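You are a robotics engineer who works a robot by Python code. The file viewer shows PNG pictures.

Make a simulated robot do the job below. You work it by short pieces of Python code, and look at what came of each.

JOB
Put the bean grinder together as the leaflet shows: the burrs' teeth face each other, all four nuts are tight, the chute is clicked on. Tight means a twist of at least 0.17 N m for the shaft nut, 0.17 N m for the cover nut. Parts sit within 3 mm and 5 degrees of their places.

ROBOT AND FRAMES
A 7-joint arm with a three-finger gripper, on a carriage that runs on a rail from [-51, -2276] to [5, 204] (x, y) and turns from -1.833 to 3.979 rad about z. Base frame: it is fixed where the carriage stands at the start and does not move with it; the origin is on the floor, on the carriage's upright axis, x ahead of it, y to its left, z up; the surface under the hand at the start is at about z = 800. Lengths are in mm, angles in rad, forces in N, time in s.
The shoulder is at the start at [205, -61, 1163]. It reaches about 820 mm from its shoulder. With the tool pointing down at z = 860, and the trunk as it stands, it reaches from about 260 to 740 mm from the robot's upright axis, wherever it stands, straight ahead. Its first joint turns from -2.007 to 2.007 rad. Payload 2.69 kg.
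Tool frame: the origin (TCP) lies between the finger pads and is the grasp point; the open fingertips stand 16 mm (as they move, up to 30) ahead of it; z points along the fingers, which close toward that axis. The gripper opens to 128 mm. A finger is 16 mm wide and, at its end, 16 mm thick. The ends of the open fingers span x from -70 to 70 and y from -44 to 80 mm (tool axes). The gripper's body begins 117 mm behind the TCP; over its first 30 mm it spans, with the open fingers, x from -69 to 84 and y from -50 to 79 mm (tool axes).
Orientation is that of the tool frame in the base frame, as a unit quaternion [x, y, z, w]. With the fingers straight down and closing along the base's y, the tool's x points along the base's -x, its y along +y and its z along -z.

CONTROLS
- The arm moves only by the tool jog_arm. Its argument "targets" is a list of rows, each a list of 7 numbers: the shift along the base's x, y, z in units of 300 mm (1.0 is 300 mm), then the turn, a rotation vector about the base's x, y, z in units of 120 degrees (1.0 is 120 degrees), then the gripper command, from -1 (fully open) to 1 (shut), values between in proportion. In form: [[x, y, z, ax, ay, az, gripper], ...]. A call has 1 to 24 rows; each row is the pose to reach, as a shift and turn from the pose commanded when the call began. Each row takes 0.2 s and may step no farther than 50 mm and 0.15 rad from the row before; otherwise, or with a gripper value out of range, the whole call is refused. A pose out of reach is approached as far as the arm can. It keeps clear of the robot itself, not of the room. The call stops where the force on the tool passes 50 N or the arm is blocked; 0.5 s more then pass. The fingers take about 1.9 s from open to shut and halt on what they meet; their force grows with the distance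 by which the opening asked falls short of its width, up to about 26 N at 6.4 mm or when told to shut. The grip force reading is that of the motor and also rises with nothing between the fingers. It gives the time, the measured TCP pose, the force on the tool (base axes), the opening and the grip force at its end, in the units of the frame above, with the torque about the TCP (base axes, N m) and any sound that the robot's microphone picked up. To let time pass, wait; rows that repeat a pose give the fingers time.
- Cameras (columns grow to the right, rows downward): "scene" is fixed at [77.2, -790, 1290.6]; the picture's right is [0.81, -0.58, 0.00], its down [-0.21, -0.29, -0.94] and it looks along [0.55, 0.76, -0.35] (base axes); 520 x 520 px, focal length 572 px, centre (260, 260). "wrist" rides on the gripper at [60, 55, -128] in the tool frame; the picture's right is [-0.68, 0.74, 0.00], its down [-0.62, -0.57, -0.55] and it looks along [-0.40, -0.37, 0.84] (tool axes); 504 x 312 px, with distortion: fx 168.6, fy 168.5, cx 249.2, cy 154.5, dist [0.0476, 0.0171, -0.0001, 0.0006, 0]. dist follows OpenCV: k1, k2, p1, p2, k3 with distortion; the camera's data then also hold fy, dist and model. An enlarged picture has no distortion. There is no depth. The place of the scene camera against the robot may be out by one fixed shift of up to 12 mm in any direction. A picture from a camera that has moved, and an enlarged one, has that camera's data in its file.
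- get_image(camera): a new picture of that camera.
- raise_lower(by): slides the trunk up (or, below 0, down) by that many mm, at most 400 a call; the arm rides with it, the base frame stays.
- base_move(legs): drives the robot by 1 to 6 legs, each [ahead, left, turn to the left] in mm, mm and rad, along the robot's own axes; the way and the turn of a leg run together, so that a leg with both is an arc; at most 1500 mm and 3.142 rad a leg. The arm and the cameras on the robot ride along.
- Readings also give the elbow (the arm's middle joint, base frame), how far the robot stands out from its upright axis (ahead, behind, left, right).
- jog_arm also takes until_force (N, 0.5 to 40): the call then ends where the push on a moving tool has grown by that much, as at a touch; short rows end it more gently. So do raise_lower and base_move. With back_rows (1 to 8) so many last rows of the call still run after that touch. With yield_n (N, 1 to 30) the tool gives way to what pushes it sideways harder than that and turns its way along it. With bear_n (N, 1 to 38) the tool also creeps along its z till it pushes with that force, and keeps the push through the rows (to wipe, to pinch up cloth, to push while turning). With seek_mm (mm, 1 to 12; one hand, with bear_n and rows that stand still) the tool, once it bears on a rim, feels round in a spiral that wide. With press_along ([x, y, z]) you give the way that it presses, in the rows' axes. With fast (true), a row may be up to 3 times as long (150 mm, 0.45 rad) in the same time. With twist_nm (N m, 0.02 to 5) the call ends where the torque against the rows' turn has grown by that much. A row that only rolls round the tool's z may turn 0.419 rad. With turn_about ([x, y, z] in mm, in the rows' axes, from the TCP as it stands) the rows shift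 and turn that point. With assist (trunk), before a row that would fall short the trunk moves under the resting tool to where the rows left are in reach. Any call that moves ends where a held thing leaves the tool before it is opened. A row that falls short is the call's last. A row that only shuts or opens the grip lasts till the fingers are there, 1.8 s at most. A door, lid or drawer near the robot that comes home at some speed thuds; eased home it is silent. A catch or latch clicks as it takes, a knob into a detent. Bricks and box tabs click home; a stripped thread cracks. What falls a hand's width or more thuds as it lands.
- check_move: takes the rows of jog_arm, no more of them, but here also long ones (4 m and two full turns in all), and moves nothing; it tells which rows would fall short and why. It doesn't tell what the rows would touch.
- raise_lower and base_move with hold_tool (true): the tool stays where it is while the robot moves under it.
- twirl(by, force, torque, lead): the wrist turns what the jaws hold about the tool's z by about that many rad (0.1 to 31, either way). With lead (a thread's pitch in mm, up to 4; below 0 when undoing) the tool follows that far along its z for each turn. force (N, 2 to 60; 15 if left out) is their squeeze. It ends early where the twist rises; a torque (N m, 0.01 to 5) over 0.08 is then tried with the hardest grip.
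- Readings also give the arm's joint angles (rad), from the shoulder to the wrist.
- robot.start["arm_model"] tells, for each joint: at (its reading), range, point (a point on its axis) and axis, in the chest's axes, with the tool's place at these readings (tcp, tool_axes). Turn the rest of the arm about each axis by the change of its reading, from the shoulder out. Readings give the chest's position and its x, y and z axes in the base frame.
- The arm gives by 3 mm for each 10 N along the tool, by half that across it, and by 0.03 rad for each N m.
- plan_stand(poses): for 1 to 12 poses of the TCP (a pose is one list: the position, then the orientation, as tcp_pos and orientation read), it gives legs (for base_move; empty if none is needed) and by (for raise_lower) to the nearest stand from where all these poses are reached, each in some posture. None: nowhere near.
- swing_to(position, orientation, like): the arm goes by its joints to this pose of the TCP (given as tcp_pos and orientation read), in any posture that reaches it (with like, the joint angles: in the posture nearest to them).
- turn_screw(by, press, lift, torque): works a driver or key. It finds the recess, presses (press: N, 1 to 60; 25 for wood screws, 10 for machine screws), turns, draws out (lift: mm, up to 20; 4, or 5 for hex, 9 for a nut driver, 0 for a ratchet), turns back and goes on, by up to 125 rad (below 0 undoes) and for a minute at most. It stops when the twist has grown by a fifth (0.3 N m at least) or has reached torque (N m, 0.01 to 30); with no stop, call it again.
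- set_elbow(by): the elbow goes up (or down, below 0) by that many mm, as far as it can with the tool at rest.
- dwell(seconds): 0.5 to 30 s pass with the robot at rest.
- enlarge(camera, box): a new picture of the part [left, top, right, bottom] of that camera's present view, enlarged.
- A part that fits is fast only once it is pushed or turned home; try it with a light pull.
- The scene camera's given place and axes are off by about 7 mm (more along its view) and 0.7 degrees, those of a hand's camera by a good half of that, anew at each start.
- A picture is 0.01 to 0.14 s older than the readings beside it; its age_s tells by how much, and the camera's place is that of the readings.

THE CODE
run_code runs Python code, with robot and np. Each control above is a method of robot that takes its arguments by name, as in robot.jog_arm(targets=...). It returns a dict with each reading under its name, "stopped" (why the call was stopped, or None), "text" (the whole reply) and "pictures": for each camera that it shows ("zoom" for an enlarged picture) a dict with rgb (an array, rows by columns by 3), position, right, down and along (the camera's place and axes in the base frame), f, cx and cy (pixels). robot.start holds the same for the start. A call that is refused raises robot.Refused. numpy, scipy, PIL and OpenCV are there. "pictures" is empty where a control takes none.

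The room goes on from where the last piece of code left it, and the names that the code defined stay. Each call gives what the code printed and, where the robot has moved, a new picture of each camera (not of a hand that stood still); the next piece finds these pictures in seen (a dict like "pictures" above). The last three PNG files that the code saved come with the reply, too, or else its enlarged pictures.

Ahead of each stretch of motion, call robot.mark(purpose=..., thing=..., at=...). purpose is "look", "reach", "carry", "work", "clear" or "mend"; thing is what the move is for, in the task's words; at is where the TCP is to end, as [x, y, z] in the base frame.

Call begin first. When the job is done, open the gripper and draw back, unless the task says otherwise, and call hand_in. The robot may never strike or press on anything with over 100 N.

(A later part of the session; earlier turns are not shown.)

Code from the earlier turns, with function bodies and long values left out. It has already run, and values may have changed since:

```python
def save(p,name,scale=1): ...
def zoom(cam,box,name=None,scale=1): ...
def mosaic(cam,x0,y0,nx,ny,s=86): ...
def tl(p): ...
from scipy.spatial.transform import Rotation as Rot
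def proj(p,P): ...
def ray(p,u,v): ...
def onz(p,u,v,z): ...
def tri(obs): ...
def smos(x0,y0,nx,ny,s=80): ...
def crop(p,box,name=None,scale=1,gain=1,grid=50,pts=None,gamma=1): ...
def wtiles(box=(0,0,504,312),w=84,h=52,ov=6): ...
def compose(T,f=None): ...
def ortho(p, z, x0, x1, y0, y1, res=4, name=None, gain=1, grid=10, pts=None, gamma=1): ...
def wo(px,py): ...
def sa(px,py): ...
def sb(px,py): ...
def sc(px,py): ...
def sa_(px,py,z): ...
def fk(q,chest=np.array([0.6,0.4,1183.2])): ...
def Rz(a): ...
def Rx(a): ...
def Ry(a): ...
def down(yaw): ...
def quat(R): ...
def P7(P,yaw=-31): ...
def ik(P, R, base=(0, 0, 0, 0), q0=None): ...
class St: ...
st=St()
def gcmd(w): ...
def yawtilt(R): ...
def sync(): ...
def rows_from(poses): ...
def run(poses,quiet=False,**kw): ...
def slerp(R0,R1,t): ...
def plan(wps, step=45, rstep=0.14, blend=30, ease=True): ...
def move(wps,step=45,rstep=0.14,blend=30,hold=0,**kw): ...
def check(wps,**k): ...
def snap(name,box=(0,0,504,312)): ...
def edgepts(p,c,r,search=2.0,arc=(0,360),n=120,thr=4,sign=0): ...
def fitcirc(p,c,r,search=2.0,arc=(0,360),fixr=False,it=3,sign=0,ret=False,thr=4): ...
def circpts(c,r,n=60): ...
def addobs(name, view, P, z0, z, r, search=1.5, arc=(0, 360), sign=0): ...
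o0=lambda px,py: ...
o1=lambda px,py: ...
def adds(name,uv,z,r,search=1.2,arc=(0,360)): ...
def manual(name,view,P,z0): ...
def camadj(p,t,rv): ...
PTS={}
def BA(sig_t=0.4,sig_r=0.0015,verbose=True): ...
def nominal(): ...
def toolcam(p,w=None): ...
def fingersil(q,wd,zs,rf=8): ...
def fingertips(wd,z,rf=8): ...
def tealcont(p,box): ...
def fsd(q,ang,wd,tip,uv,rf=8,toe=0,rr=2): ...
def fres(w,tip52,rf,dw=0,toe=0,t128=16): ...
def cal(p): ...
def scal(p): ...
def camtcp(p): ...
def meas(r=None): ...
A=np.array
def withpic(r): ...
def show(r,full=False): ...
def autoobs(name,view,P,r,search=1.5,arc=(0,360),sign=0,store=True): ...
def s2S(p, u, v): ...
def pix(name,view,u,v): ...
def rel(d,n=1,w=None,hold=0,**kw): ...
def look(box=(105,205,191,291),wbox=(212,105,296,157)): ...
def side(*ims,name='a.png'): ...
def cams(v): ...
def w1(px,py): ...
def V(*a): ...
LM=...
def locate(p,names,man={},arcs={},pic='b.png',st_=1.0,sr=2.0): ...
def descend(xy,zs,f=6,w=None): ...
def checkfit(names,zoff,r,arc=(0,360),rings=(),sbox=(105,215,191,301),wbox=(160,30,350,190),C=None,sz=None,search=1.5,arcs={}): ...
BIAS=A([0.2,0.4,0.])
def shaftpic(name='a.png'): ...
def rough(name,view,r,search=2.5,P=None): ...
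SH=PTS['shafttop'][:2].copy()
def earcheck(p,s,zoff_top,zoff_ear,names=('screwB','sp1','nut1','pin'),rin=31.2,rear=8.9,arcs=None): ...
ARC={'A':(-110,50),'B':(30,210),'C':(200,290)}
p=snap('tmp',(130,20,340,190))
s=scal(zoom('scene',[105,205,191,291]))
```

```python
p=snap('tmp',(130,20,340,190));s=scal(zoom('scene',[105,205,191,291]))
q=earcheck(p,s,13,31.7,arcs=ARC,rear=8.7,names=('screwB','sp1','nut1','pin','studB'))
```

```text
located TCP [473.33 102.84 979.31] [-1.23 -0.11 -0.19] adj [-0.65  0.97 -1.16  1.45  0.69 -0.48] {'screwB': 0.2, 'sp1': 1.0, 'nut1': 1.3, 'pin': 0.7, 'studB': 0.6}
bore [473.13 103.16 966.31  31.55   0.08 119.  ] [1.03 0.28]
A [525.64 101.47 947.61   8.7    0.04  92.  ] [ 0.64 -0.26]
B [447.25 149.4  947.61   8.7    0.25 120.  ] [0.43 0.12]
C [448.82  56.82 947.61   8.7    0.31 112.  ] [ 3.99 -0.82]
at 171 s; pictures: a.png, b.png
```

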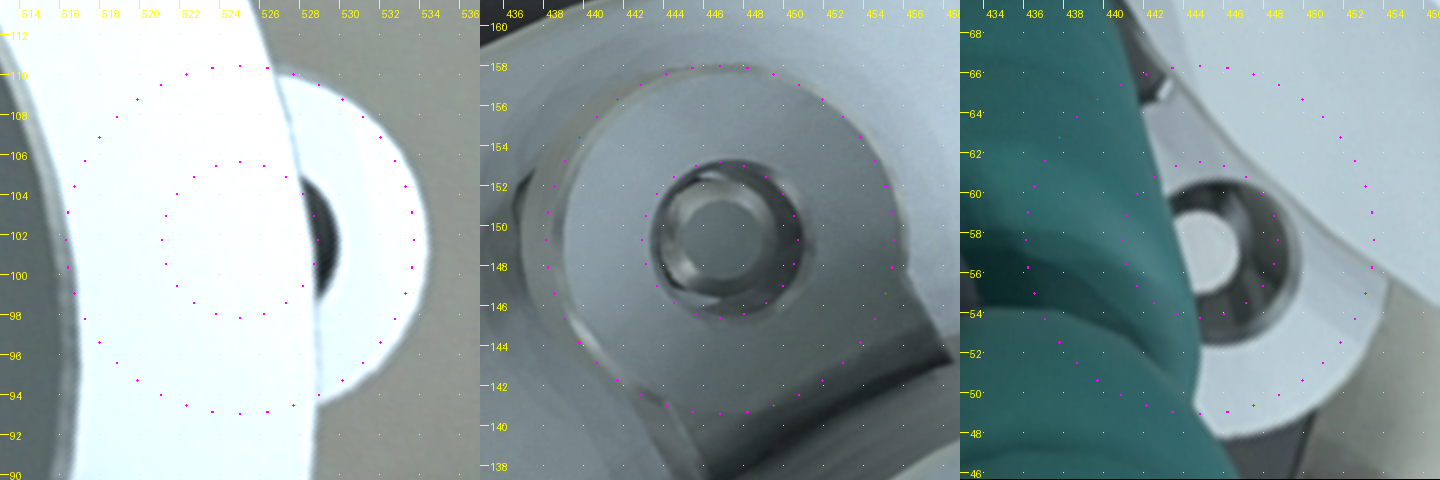

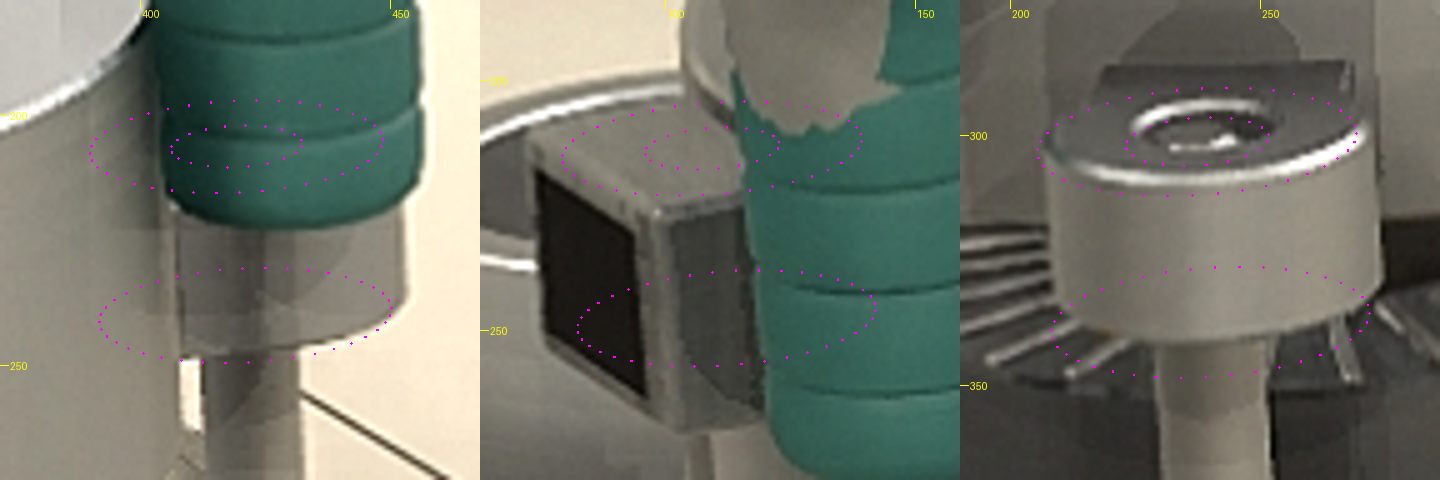

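```python
xy=(471.65,102.5)
run([(A([*xy,980]),st.R,0)]*2,quiet=True)
r=descend(xy,[979,977.5,976,974,971,966,960,954,948,944,942,940.5,939,937.5],f=9)
```

```text
t 173.6 P [472.47 101.31 979.79] rd [471.9, 104.4, 980.8] cmd [471.65 102.5  980.3 ] ypr [-1.19 -0.15 -0.25] F [0.3, 0.4, -2.8] T [0.01, -0.02, -0.03] w 84.6 gf 25.5 q [0.182, 0.024, 0.29, 2.351, -0.154, 0.578, -0.332]
    stopped in row 5: the force on the tool changed by as much as was asked; the commanded pose now lies on the row's line, as far along as the tool got
at 174 s; pictures: scene, wrist
```

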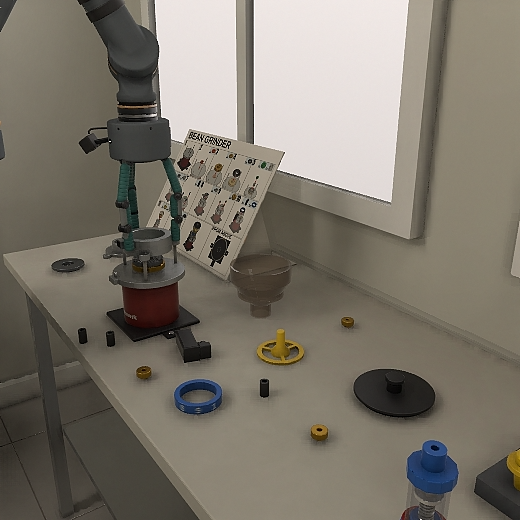

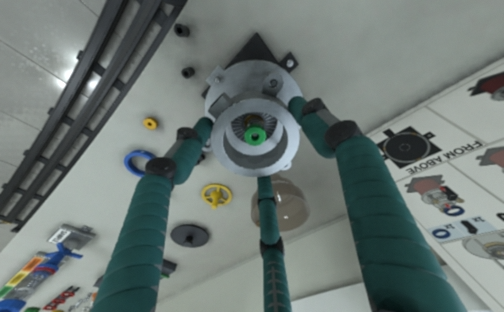

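```python
p=snap('tmp',(130,20,340,190));s=scal(zoom('scene',[105,205,191,291]))
q=earcheck(p,s,13,31.5,arcs=ARC,rear=8.7,names=('screwB','sp1','nut1','pin','studB'))
for k in 'BC':
    c=PTS['stud'+k];print(k,fitcirc(q,[c[0],c[1],q['P'][2]-31.5],3.8,1.0,(0,360) if k=='B' else (-90,90)),c)
```

```text
located TCP [472.53 102.26 980.77] [-1.19 -0.07 -0.2 ] adj [ 0.76  0.28 -1.15  1.65 -0.27 -0.15] {'screwB': 0.6, 'sp1': 1.2, 'nut1': 1.1, 'pin': 0.7, 'studB': 0.7}
bore [472.35 102.54 967.77  31.55   0.08 120.  ] [ 0.26 -0.34]
A [524.72 100.96 949.27   8.7    0.    92.  ] [-0.28 -0.77]
B [446.82 148.39 949.27   8.7    0.2  120.  ] [-0.   -0.89]
C [446.3   56.35 949.27   8.7    0.24  68.  ] [ 1.48 -1.28]
B [446.53 148.6  949.27   3.67   0.04 120.  ] [446.82 149.28 948.63]
C [441.56  57.01 949.27   6.7    0.21 111.  ] [444.82  57.64 948.29]
at 174 s; pictures: a.png, b.png
```

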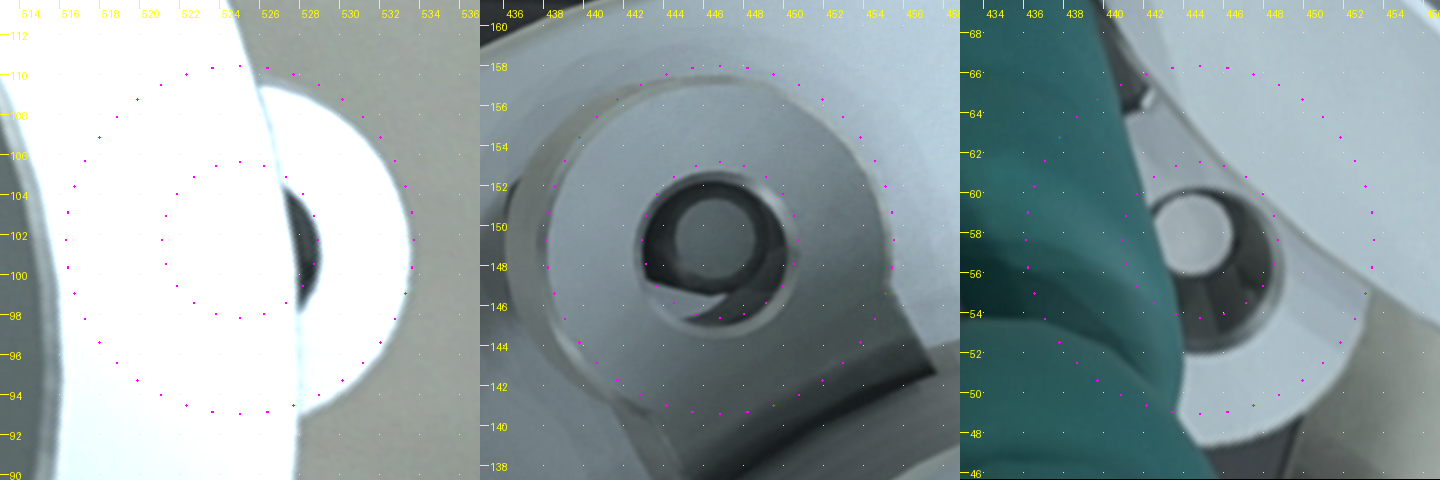

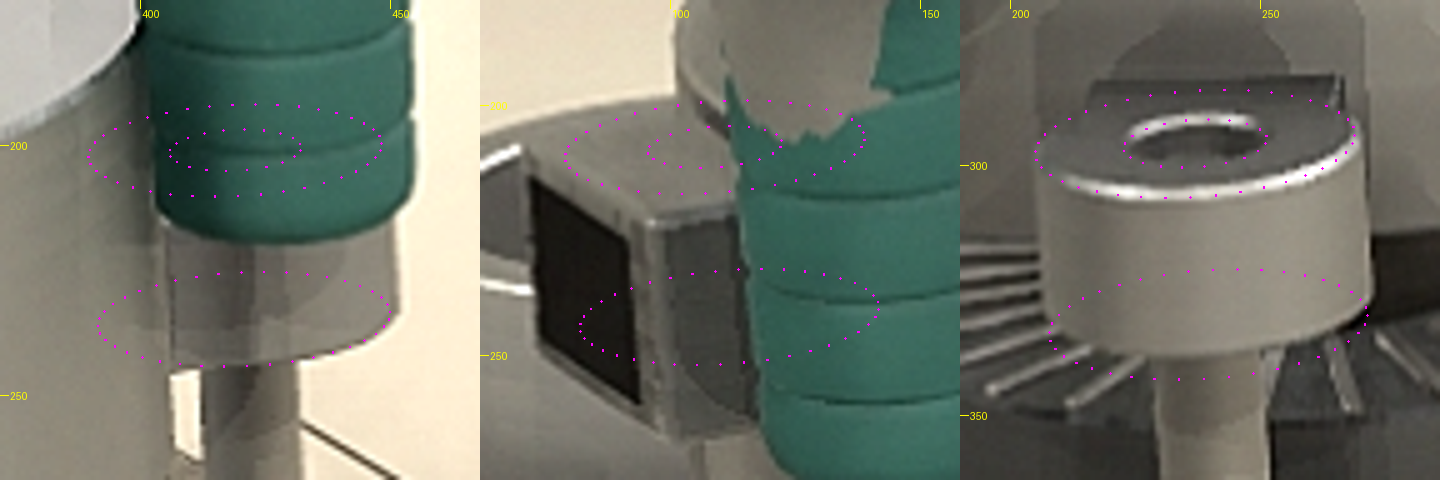

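```python
R0=st.R
run([(st.P+A([0.1,0.6,0]),st.R,0)]*2,quiet=True)
P0=st.P.copy()
r=run([(st.P,st.R,0)]*3,bear_n=8,seek_mm=1.5)
```

```text
t 180.8 P [471.53 100.96 940.57] rd [471.5, 104.0, 941.5] cmd [471.5 104.  941.5] ypr [-1.13 -0.69  0.47] F [0.9, 0.4, -2.4] T [-0.04, -0.02, 0.0] w 84.6 gf 24.9 q [0.187, 0.03, 0.417, 2.396, -0.058, 0.368, -0.328]
    mean force: [-0.91, -0.07, 1.05]
    the tool went since the first touch: [0.4, -1.4, -38.1]
    stopped in row 3: it sank and bears again, or is held from two sides; the commanded pose is now the measured one
at 181 s; pictures: scene, wrist
```

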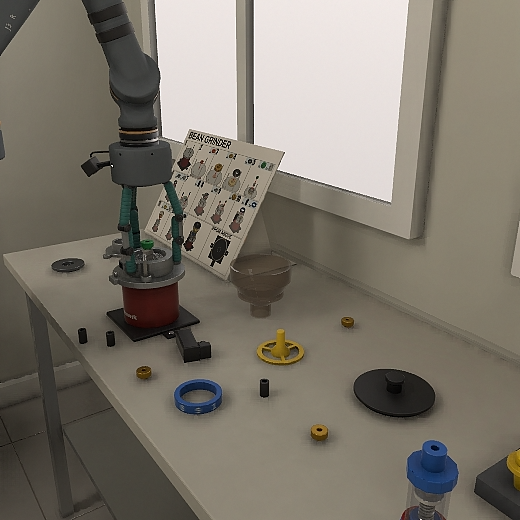

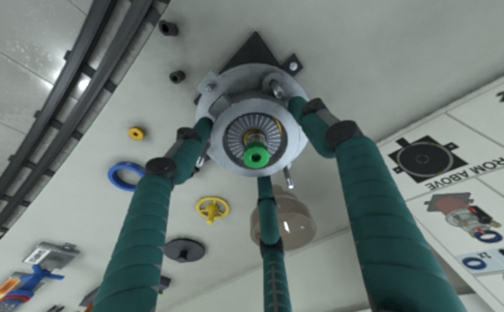

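```python
def resync():
    P,R=meas();R2=Rot.from_quat(st.r['orientation']).as_matrix()
    st.P=(P+A(st.r['tcp_pos']))/2+BIAS;st.R=slerp(R,R2,0.5)
resync()
robot.mark(purpose='clear',thing='grinding chamber',at=[472,103,1000])
run([(st.P+A([0,0,0.3]),st.R,96)]*2,quiet=True)
robot.mark(purpose='reach',thing='upper burr',at=[433,453,834])
wps=[(V(472,103,1008),down(-1.2),96),(V(445,330,985),down(0),88),(V(433.3,453,900),None,86),(V(433.3,453,848),None,86)]
check(wps)
ps=plan(wps,blend=30)
ps+=[(V(433.3,453,z),down(0),86) for z in (841,836,833.5)]
run(ps)
p=snap('v11',(170,50,504,210));c=cal(p);P,R=camtcp(p)
o=fitcirc(c,[P[0],P[1],810.8],35.3,3,(150,390));print(o-np.r_[P,0,0,0])
s=scal(zoom('scene',[40,225,126,311]));s2=scal(zoom('scene',[105,225,191,311]))
side(crop(s,[0,100,400,400],None,2.2,1.4),crop(s2,[0,50,520,420],None,1.8,1.4));save(p,'b.png',0.8)
```

```text
13 every row is in reach
t 185.3 P [436.49 452.44 834.47] rd [434.2, 453.9, 833.7] cmd [433.5 453.4 833.5] ypr [-0.05  0.29 -0.18] F [0.1, 0.3, 0.6] T [0.0, -0.01, -0.01] w 87.0 gf 0.1 q [-0.567, -0.093, 0.866, 2.162, -0.023, 0.138, 0.613]
[ -2.67   0.66 -23.67  35.61   0.07 112.  ]
at 185 s; pictures: scene, wrist, a.png, b.png
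```

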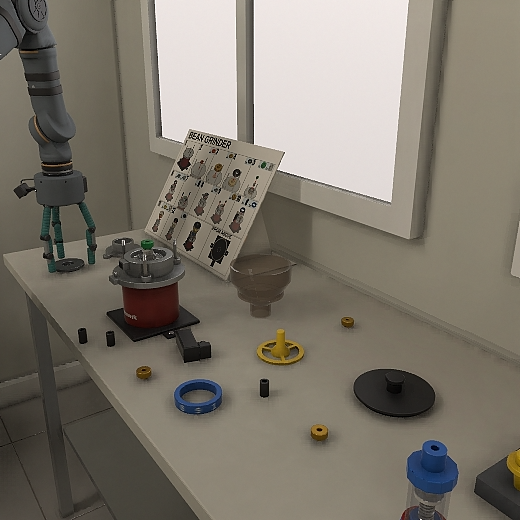

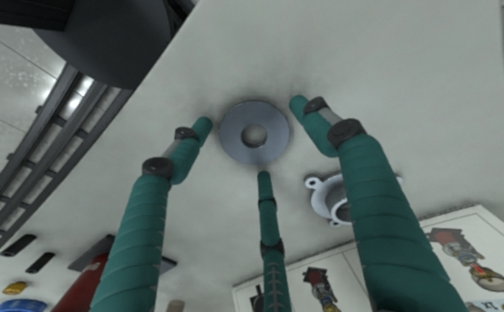

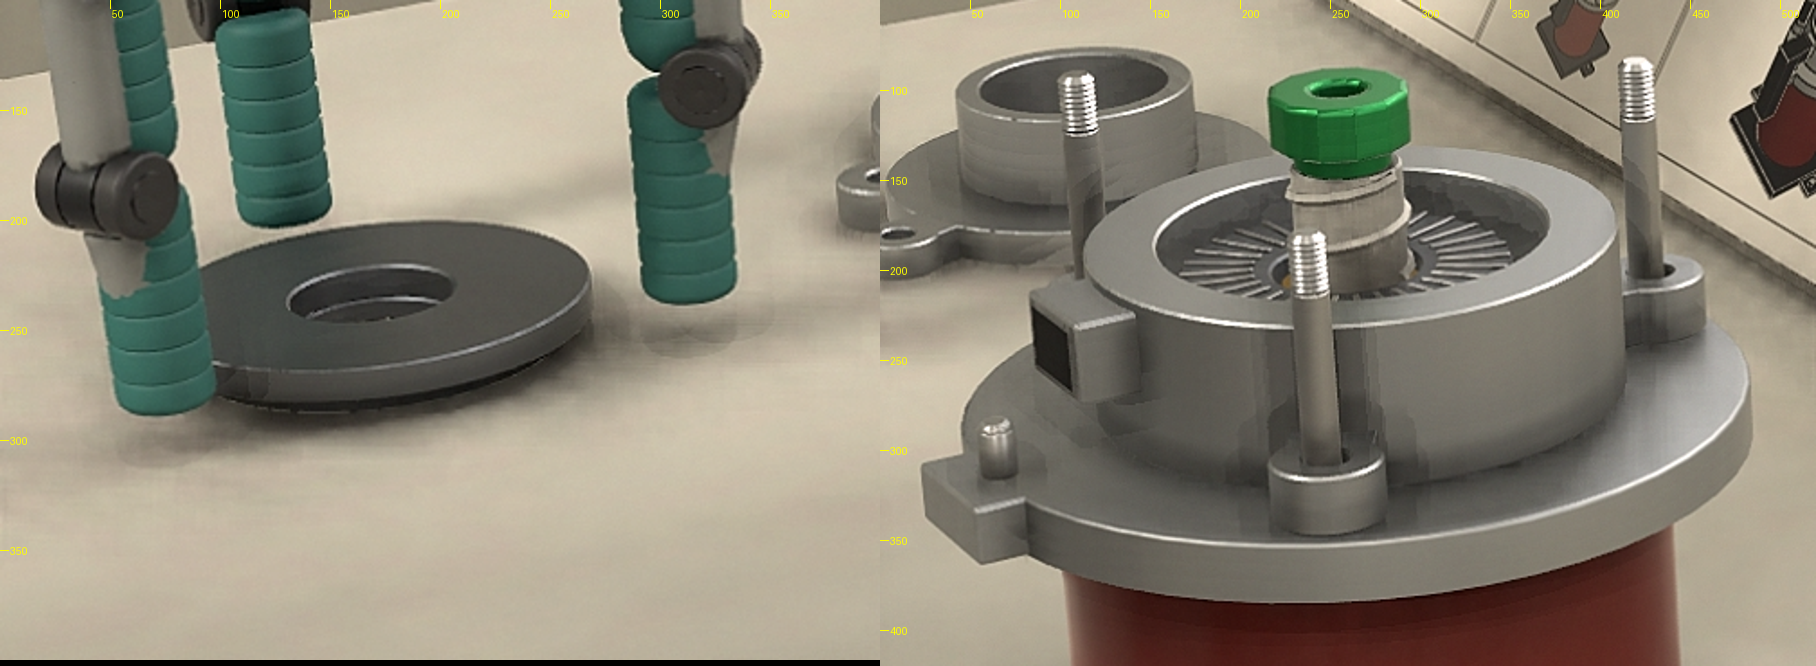

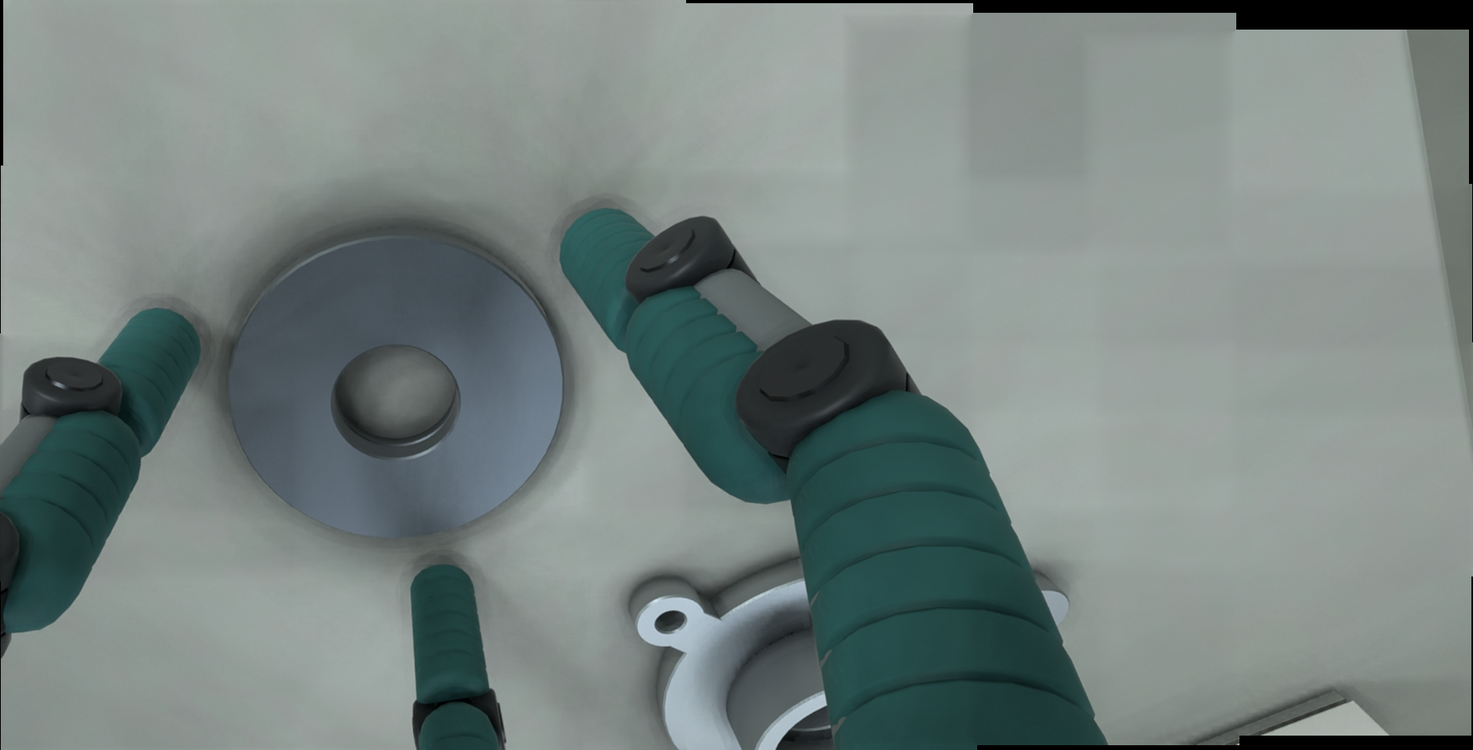

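```python
run([(st.P+A([-1.4,0.3,-0.5]),st.R,79),(st.P+A([-1.4,0.3,-0.5]),st.R,0)])
robot.mark(purpose='carry',thing='upper burr',at=[472,103,958])
Rt=down(-1.2)
ps=plan([(V(434,450,900),None,0),(V(455,260,1012),None,0),(V(472,103,1012),Rt,0),(V(472,103,1000),None,0)],blend=45)
ps+=[(V(472,103,z),Rt,0) for z in (996,993.5,992,991,990.5)]
run(ps)
q,s,o=checkfit(['screwB','sp1','nut1','pin','studB'],23,13.3,rings=((35.3,0),),sbox=(105,205,191,291),wbox=(130,20,340,190))
print(fitcirc(q,o[:3],35.3,2))
```

```text
t 186.5 P [433.87 453.16 833.73] rd [433.2, 454.7, 833.1] cmd [432.1 453.7 833. ] ypr [0.34 0.02 0.05] F [-0.3, 0.0, -0.4] T [0.01, -0.01, -0.03] w 71.0 gf 25.4 q [-0.567, -0.098, 0.866, 2.175, -0.003, 0.115, 0.602]
t 190.3 P [473.96 102.45 990.67] rd [474.2, 104.2, 989.7] cmd [472.2 103.4 990.5] ypr [-1.02  0.34 -0.13] F [0.4, 0.2, -2.5] T [-0.03, 0.0, 0.02] w 71.0 gf 25.3 q [0.188, 0.007, 0.267, 2.321, -0.169, 0.646, -0.346]
located TCP [474.55 103.09 990.99] [-1.08  0.3  -0.06] adj [ 0.79  0.21 -0.27  0.32  0.46  1.54] {'screwB': 0.5, 'sp1': 1.5, 'nut1': 0.9, 'pin': 0.7, 'studB': 0.5}
part [474.   103.59 967.99  13.72   0.12 119.  ]
[473.69 103.15 967.99  35.56   0.1  114.  ]
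at 190 s; pictures: scene, wrist, a.png
```

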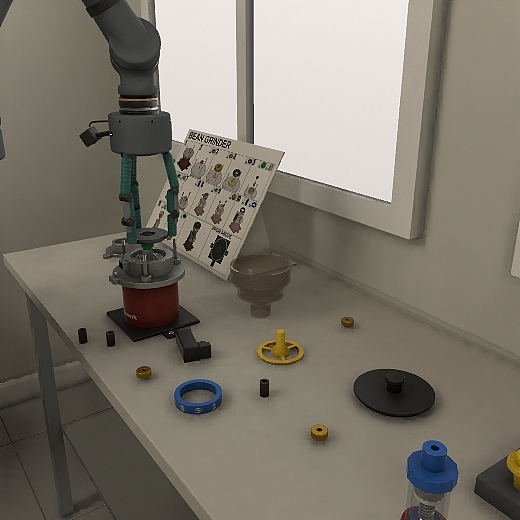

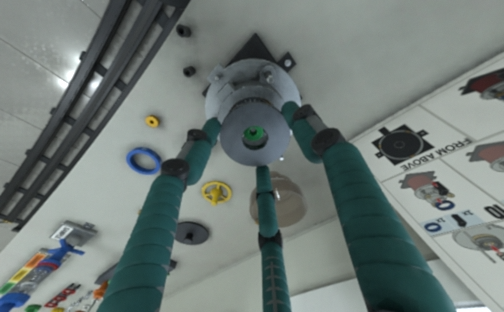

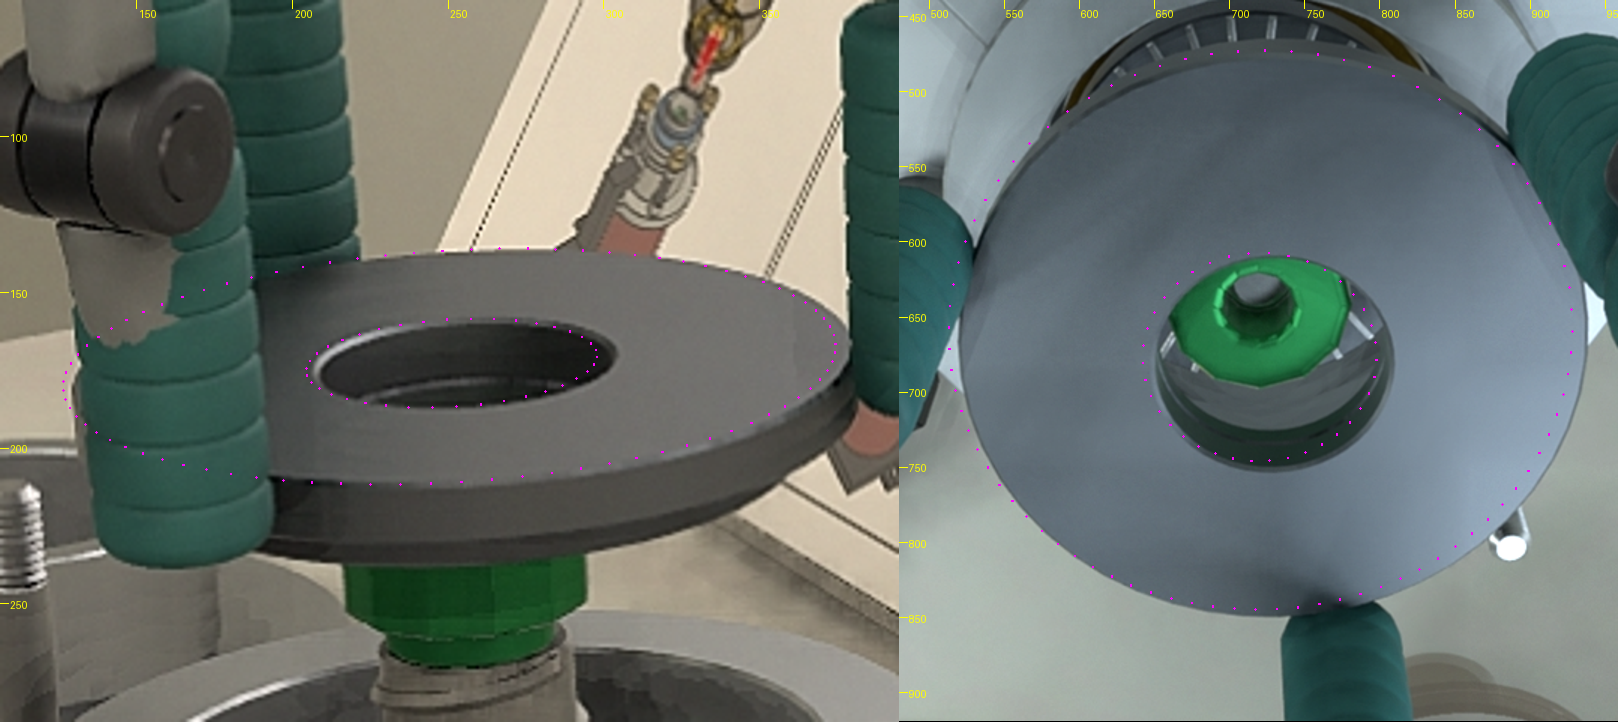

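```python
r=descend((471.2,103.1),[989.5,988,985,981,976,971,968,966,965],f=5)
q,s,o=checkfit(['screwB','sp1','nut1','pin','studB'],23,13.5,rings=((35.4,0),),sbox=(105,215,191,301),wbox=(130,20,340,190))
print(fitcirc(q,o[:3],35.3,2),'chamber',fitcirc(q,[*SH,929.4],42.3,1.5,(100,170)))
```

```text
t 192.5 P [472.79 101.94 965.54] rd [472.4, 104.0, 966.0] cmd [471.2 103.1 965. ] ypr [-1.19  0.29 -0.14] F [-0.1, 0.3, -2.2] T [0.01, -0.02, 0.01] w 71.0 gf 25.4 q [0.185, 0.016, 0.342, 2.358, -0.136, 0.515, -0.314]
located TCP [473.28 102.66 966.25] [-1.12  0.3  -0.21] adj [ 0.87  0.17 -0.68 -0.7  -0.04 -1.47] {'screwB': 0.8, 'sp1': 0.4, 'nut1': 1.5, 'pin': 0.8, 'studB': 1.2}
part [472.69 102.74 943.25  13.94   0.04  96.  ]
[472.43 102.86 943.25  35.78   0.08 114.  ] chamber [468.79 106.84 929.4   37.54   0.09 117.  ]
at 192 s; pictures: scene, wrist, a.png
```

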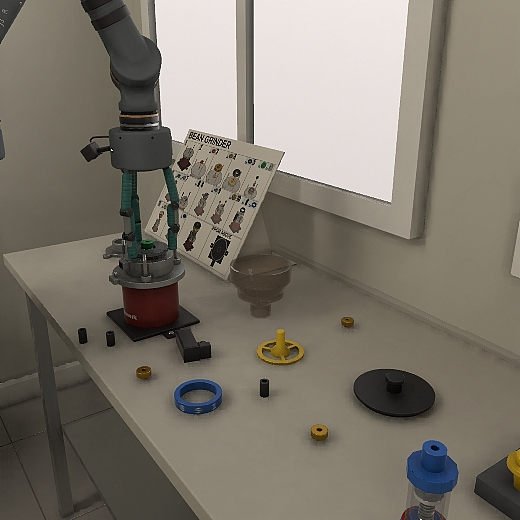

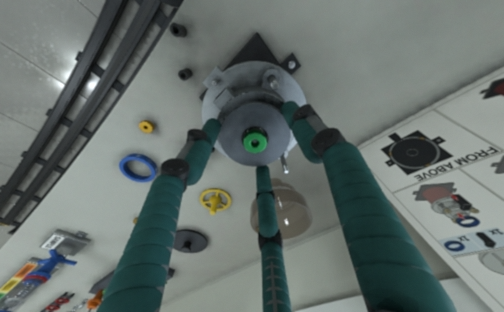

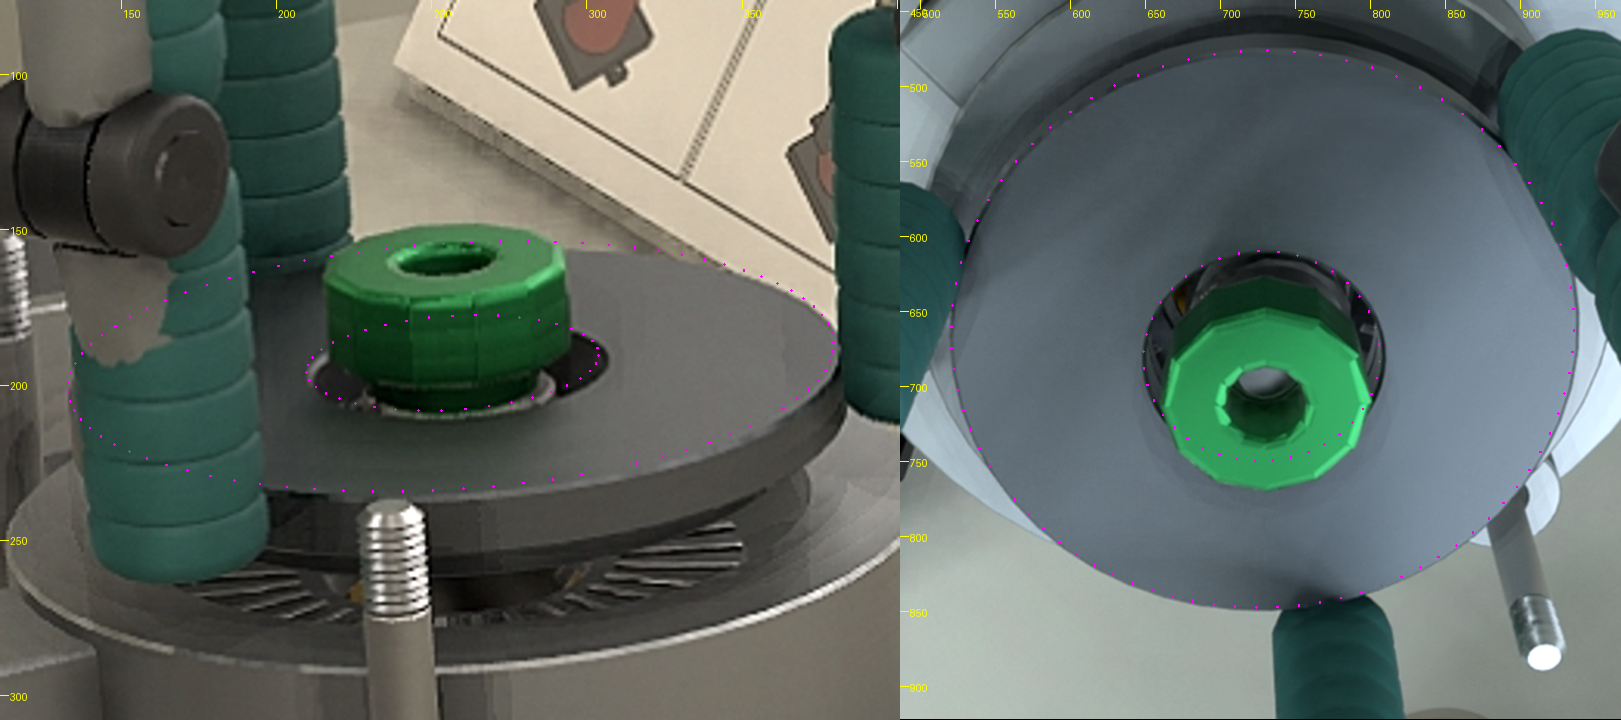

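```python
r=descend((470.95,103.1),[964,962.5,961,959.5,958,956.5,955,953.5,952],f=6)
s=scal(zoom('scene',[105,215,191,301]));crop(s,[60,110,460,400],'a.png',3.5,1.4,pts=proj(s,np.vstack([circpts([*SH,935],35.5,80)])))
```

```text
t 194.5 P [471.59 102.25 958.09] rd [471.5, 104.1, 957.5] cmd [470.95 103.1  957.8 ] ypr [-1.08  0.03 -0.01] F [0.4, 0.5, -3.2] T [-0.01, -0.04, 0.01] w 71.0 gf 25.2 q [0.187, 0.017, 0.365, 2.374, -0.117, 0.468, -0.311]
    stopped in row 8: the force on the tool changed by as much as was asked; the commanded pose now lies on the row's line, as far along as the tool got
at 195 s; pictures: scene, wrist, a.png
```

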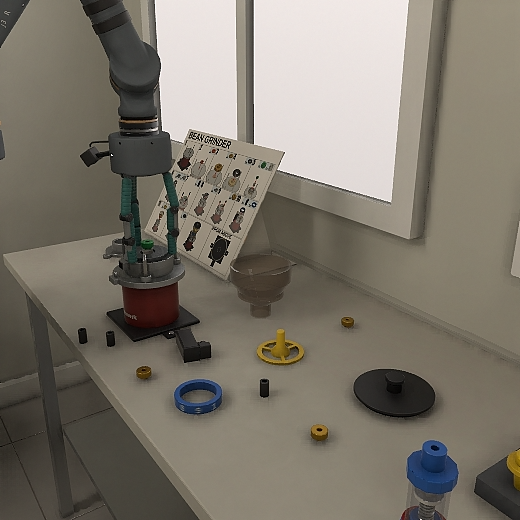

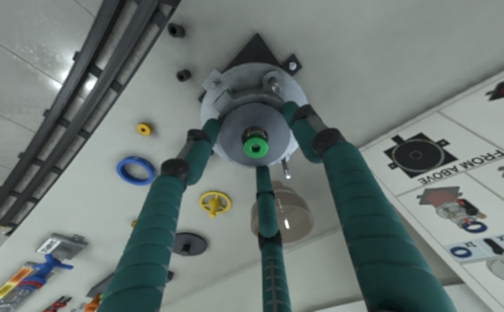

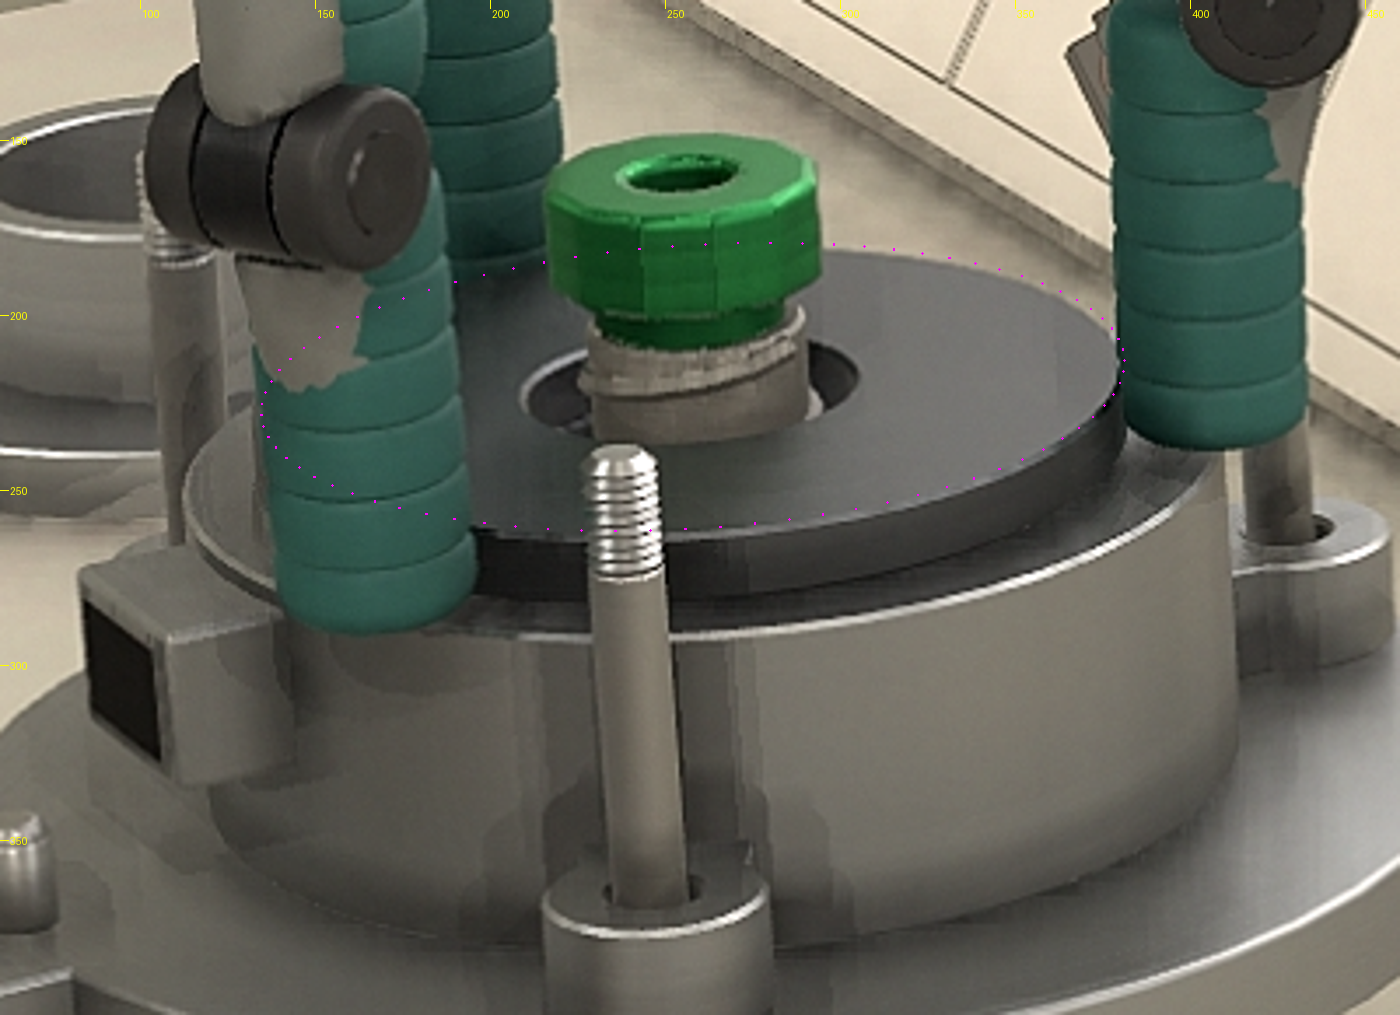

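```python
robot.mark(purpose='clear',thing='upper burr',at=[472,103,1000])
run([(st.P+A([0,0,0.6]),st.R,82)]*2,quiet=True)
robot.mark(purpose='reach',thing='spacer 1',at=[337,93,846])
Y=down(28.75);x,y=PTS['sp1'][:2]
wps=[(V(471,103,1000),None,82),(V(x,y,1000),Y,34),(V(x,y,864),None,30)]
check(wps)
ps=plan(wps,blend=25)
ps+=[(V(x,y,z),Y,30) for z in (855,849,846.5,846.5)]
run(ps)
def inhand(r,zoff,search=3,arc=(0,360),gain=1.6):
    c=cal(zoom('wrist',[212,110,296,162]));P,_=meas()
    o=fitcirc(c,[P[0],P[1],P[2]-zoff],r,search,arc);print('rel',None if o is None else o-np.r_[P,0,0,0])
    return crop(c,[100,30,400,280],'a.png',3,gain,pts=proj(c,circpts([P[0],P[1],P[2]-zoff],r,30)))
inhand(6.8,22,3,(230,450))
```

```text
9 every row is in reach
t 199.3 P [339.28  93.4  846.16] rd [340.0, 93.9, 846.8] cmd [337.66  93.81 846.5 ] ypr [28.84  0.22 -0.16] F [0.6, 0.9, 0.5] T [-0.02, 0.03, -0.02] w 30.8 gf 0.2 q [1.283, -1.538, 0.773, 2.463, 0.044, -0.105, -0.244]
rel [ -1.66  -0.39 -22.     6.95   0.02 120.  ]
at 199 s; pictures: scene, wrist, a.png
```

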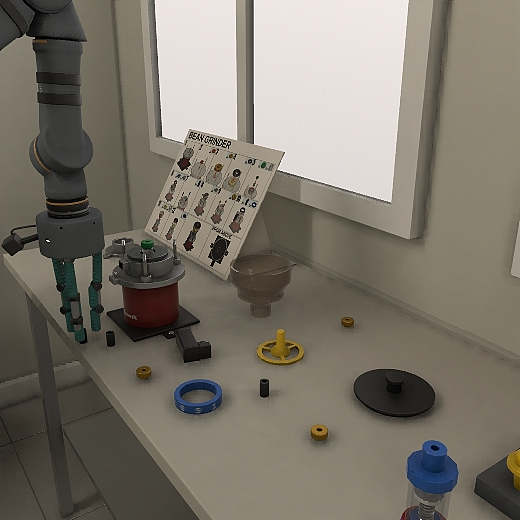

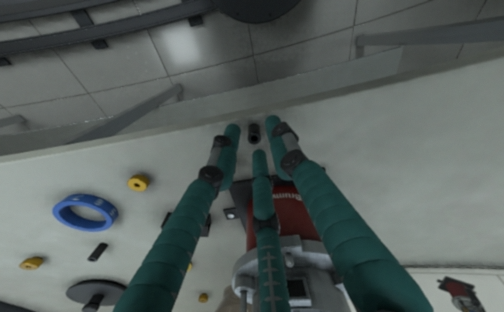

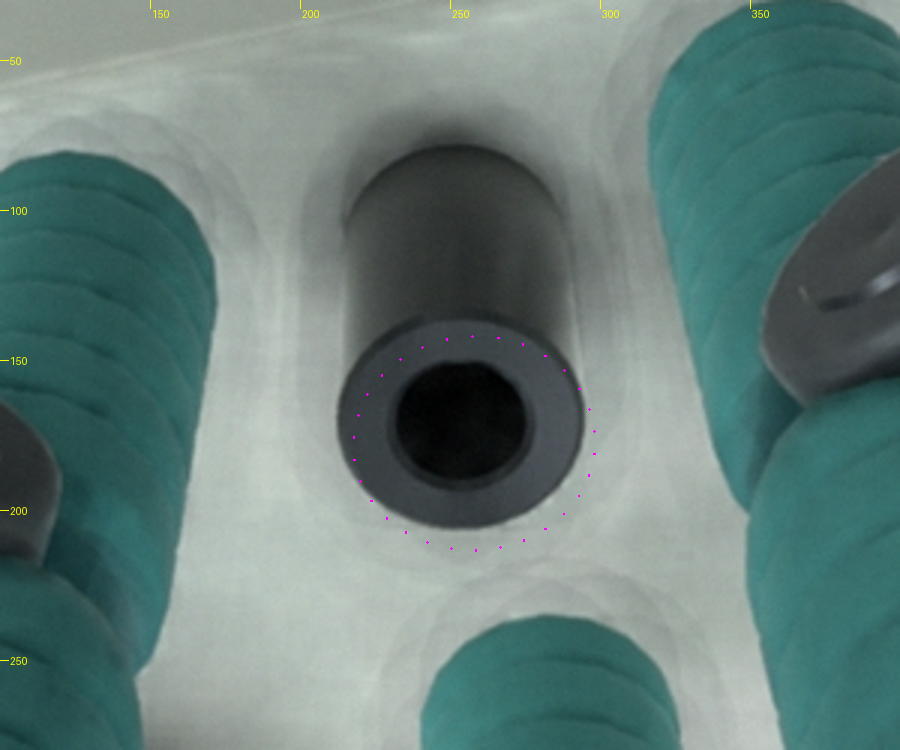

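```python
run([(st.P+A([-0.6,-0.4,0]),st.R,22),(st.P+A([-0.6,-0.4,0]),st.R,0)])
x,y=PTS['studB'][:2]
robot.mark(purpose='carry',thing='spacer 1',at=[447,149,959])
ps=plan([(V(338,94,1018),None,0),(V(x,y,1018),None,0),(V(x,y,1005),None,0)],blend=35)
ps+=[(V(x,y,z),Y,0) for z in (1001,999,998,997.5,997.5,997.5)]
run(ps)
LM['green']=(A([*SH,953.6]),4.4)
for k in('sp1',): LM.pop(k,None)
p=snap('tmp',(130,30,370,220));save(p,'a.png')
s=scal(zoom('scene',[85,195,171,281]));save(s,'b.png',2)
```

```text
t 200.6 P [339.48  92.22 847.71] rd [337.9, 93.8, 846.2] cmd [337.06  93.41 846.5 ] ypr [28.89  0.06 -0.23] F [0.2, -0.6, -0.5] T [-0.01, 0.01, 0.03] w 13.5 gf 26.0 q [1.283, -1.536, 0.768, 2.466, 0.044, -0.105, -0.248]
t 203.4 P [449.3  149.27 997.6 ] rd [449.2, 150.5, 998.7] cmd [447.02 149.68 997.5 ] ypr [28.8   0.12 -0.2 ] F [0.3, -0.1, 0.1] T [0.02, 0.0, 0.06] w 13.5 gf 25.4 q [1.066, -1.389, 0.401, 2.012, -0.225, 0.85, -0.407]
    mean force: [-0.07, -0.3, -0.24]
at 203 s; pictures: scene, wrist, a.png, b.png
```

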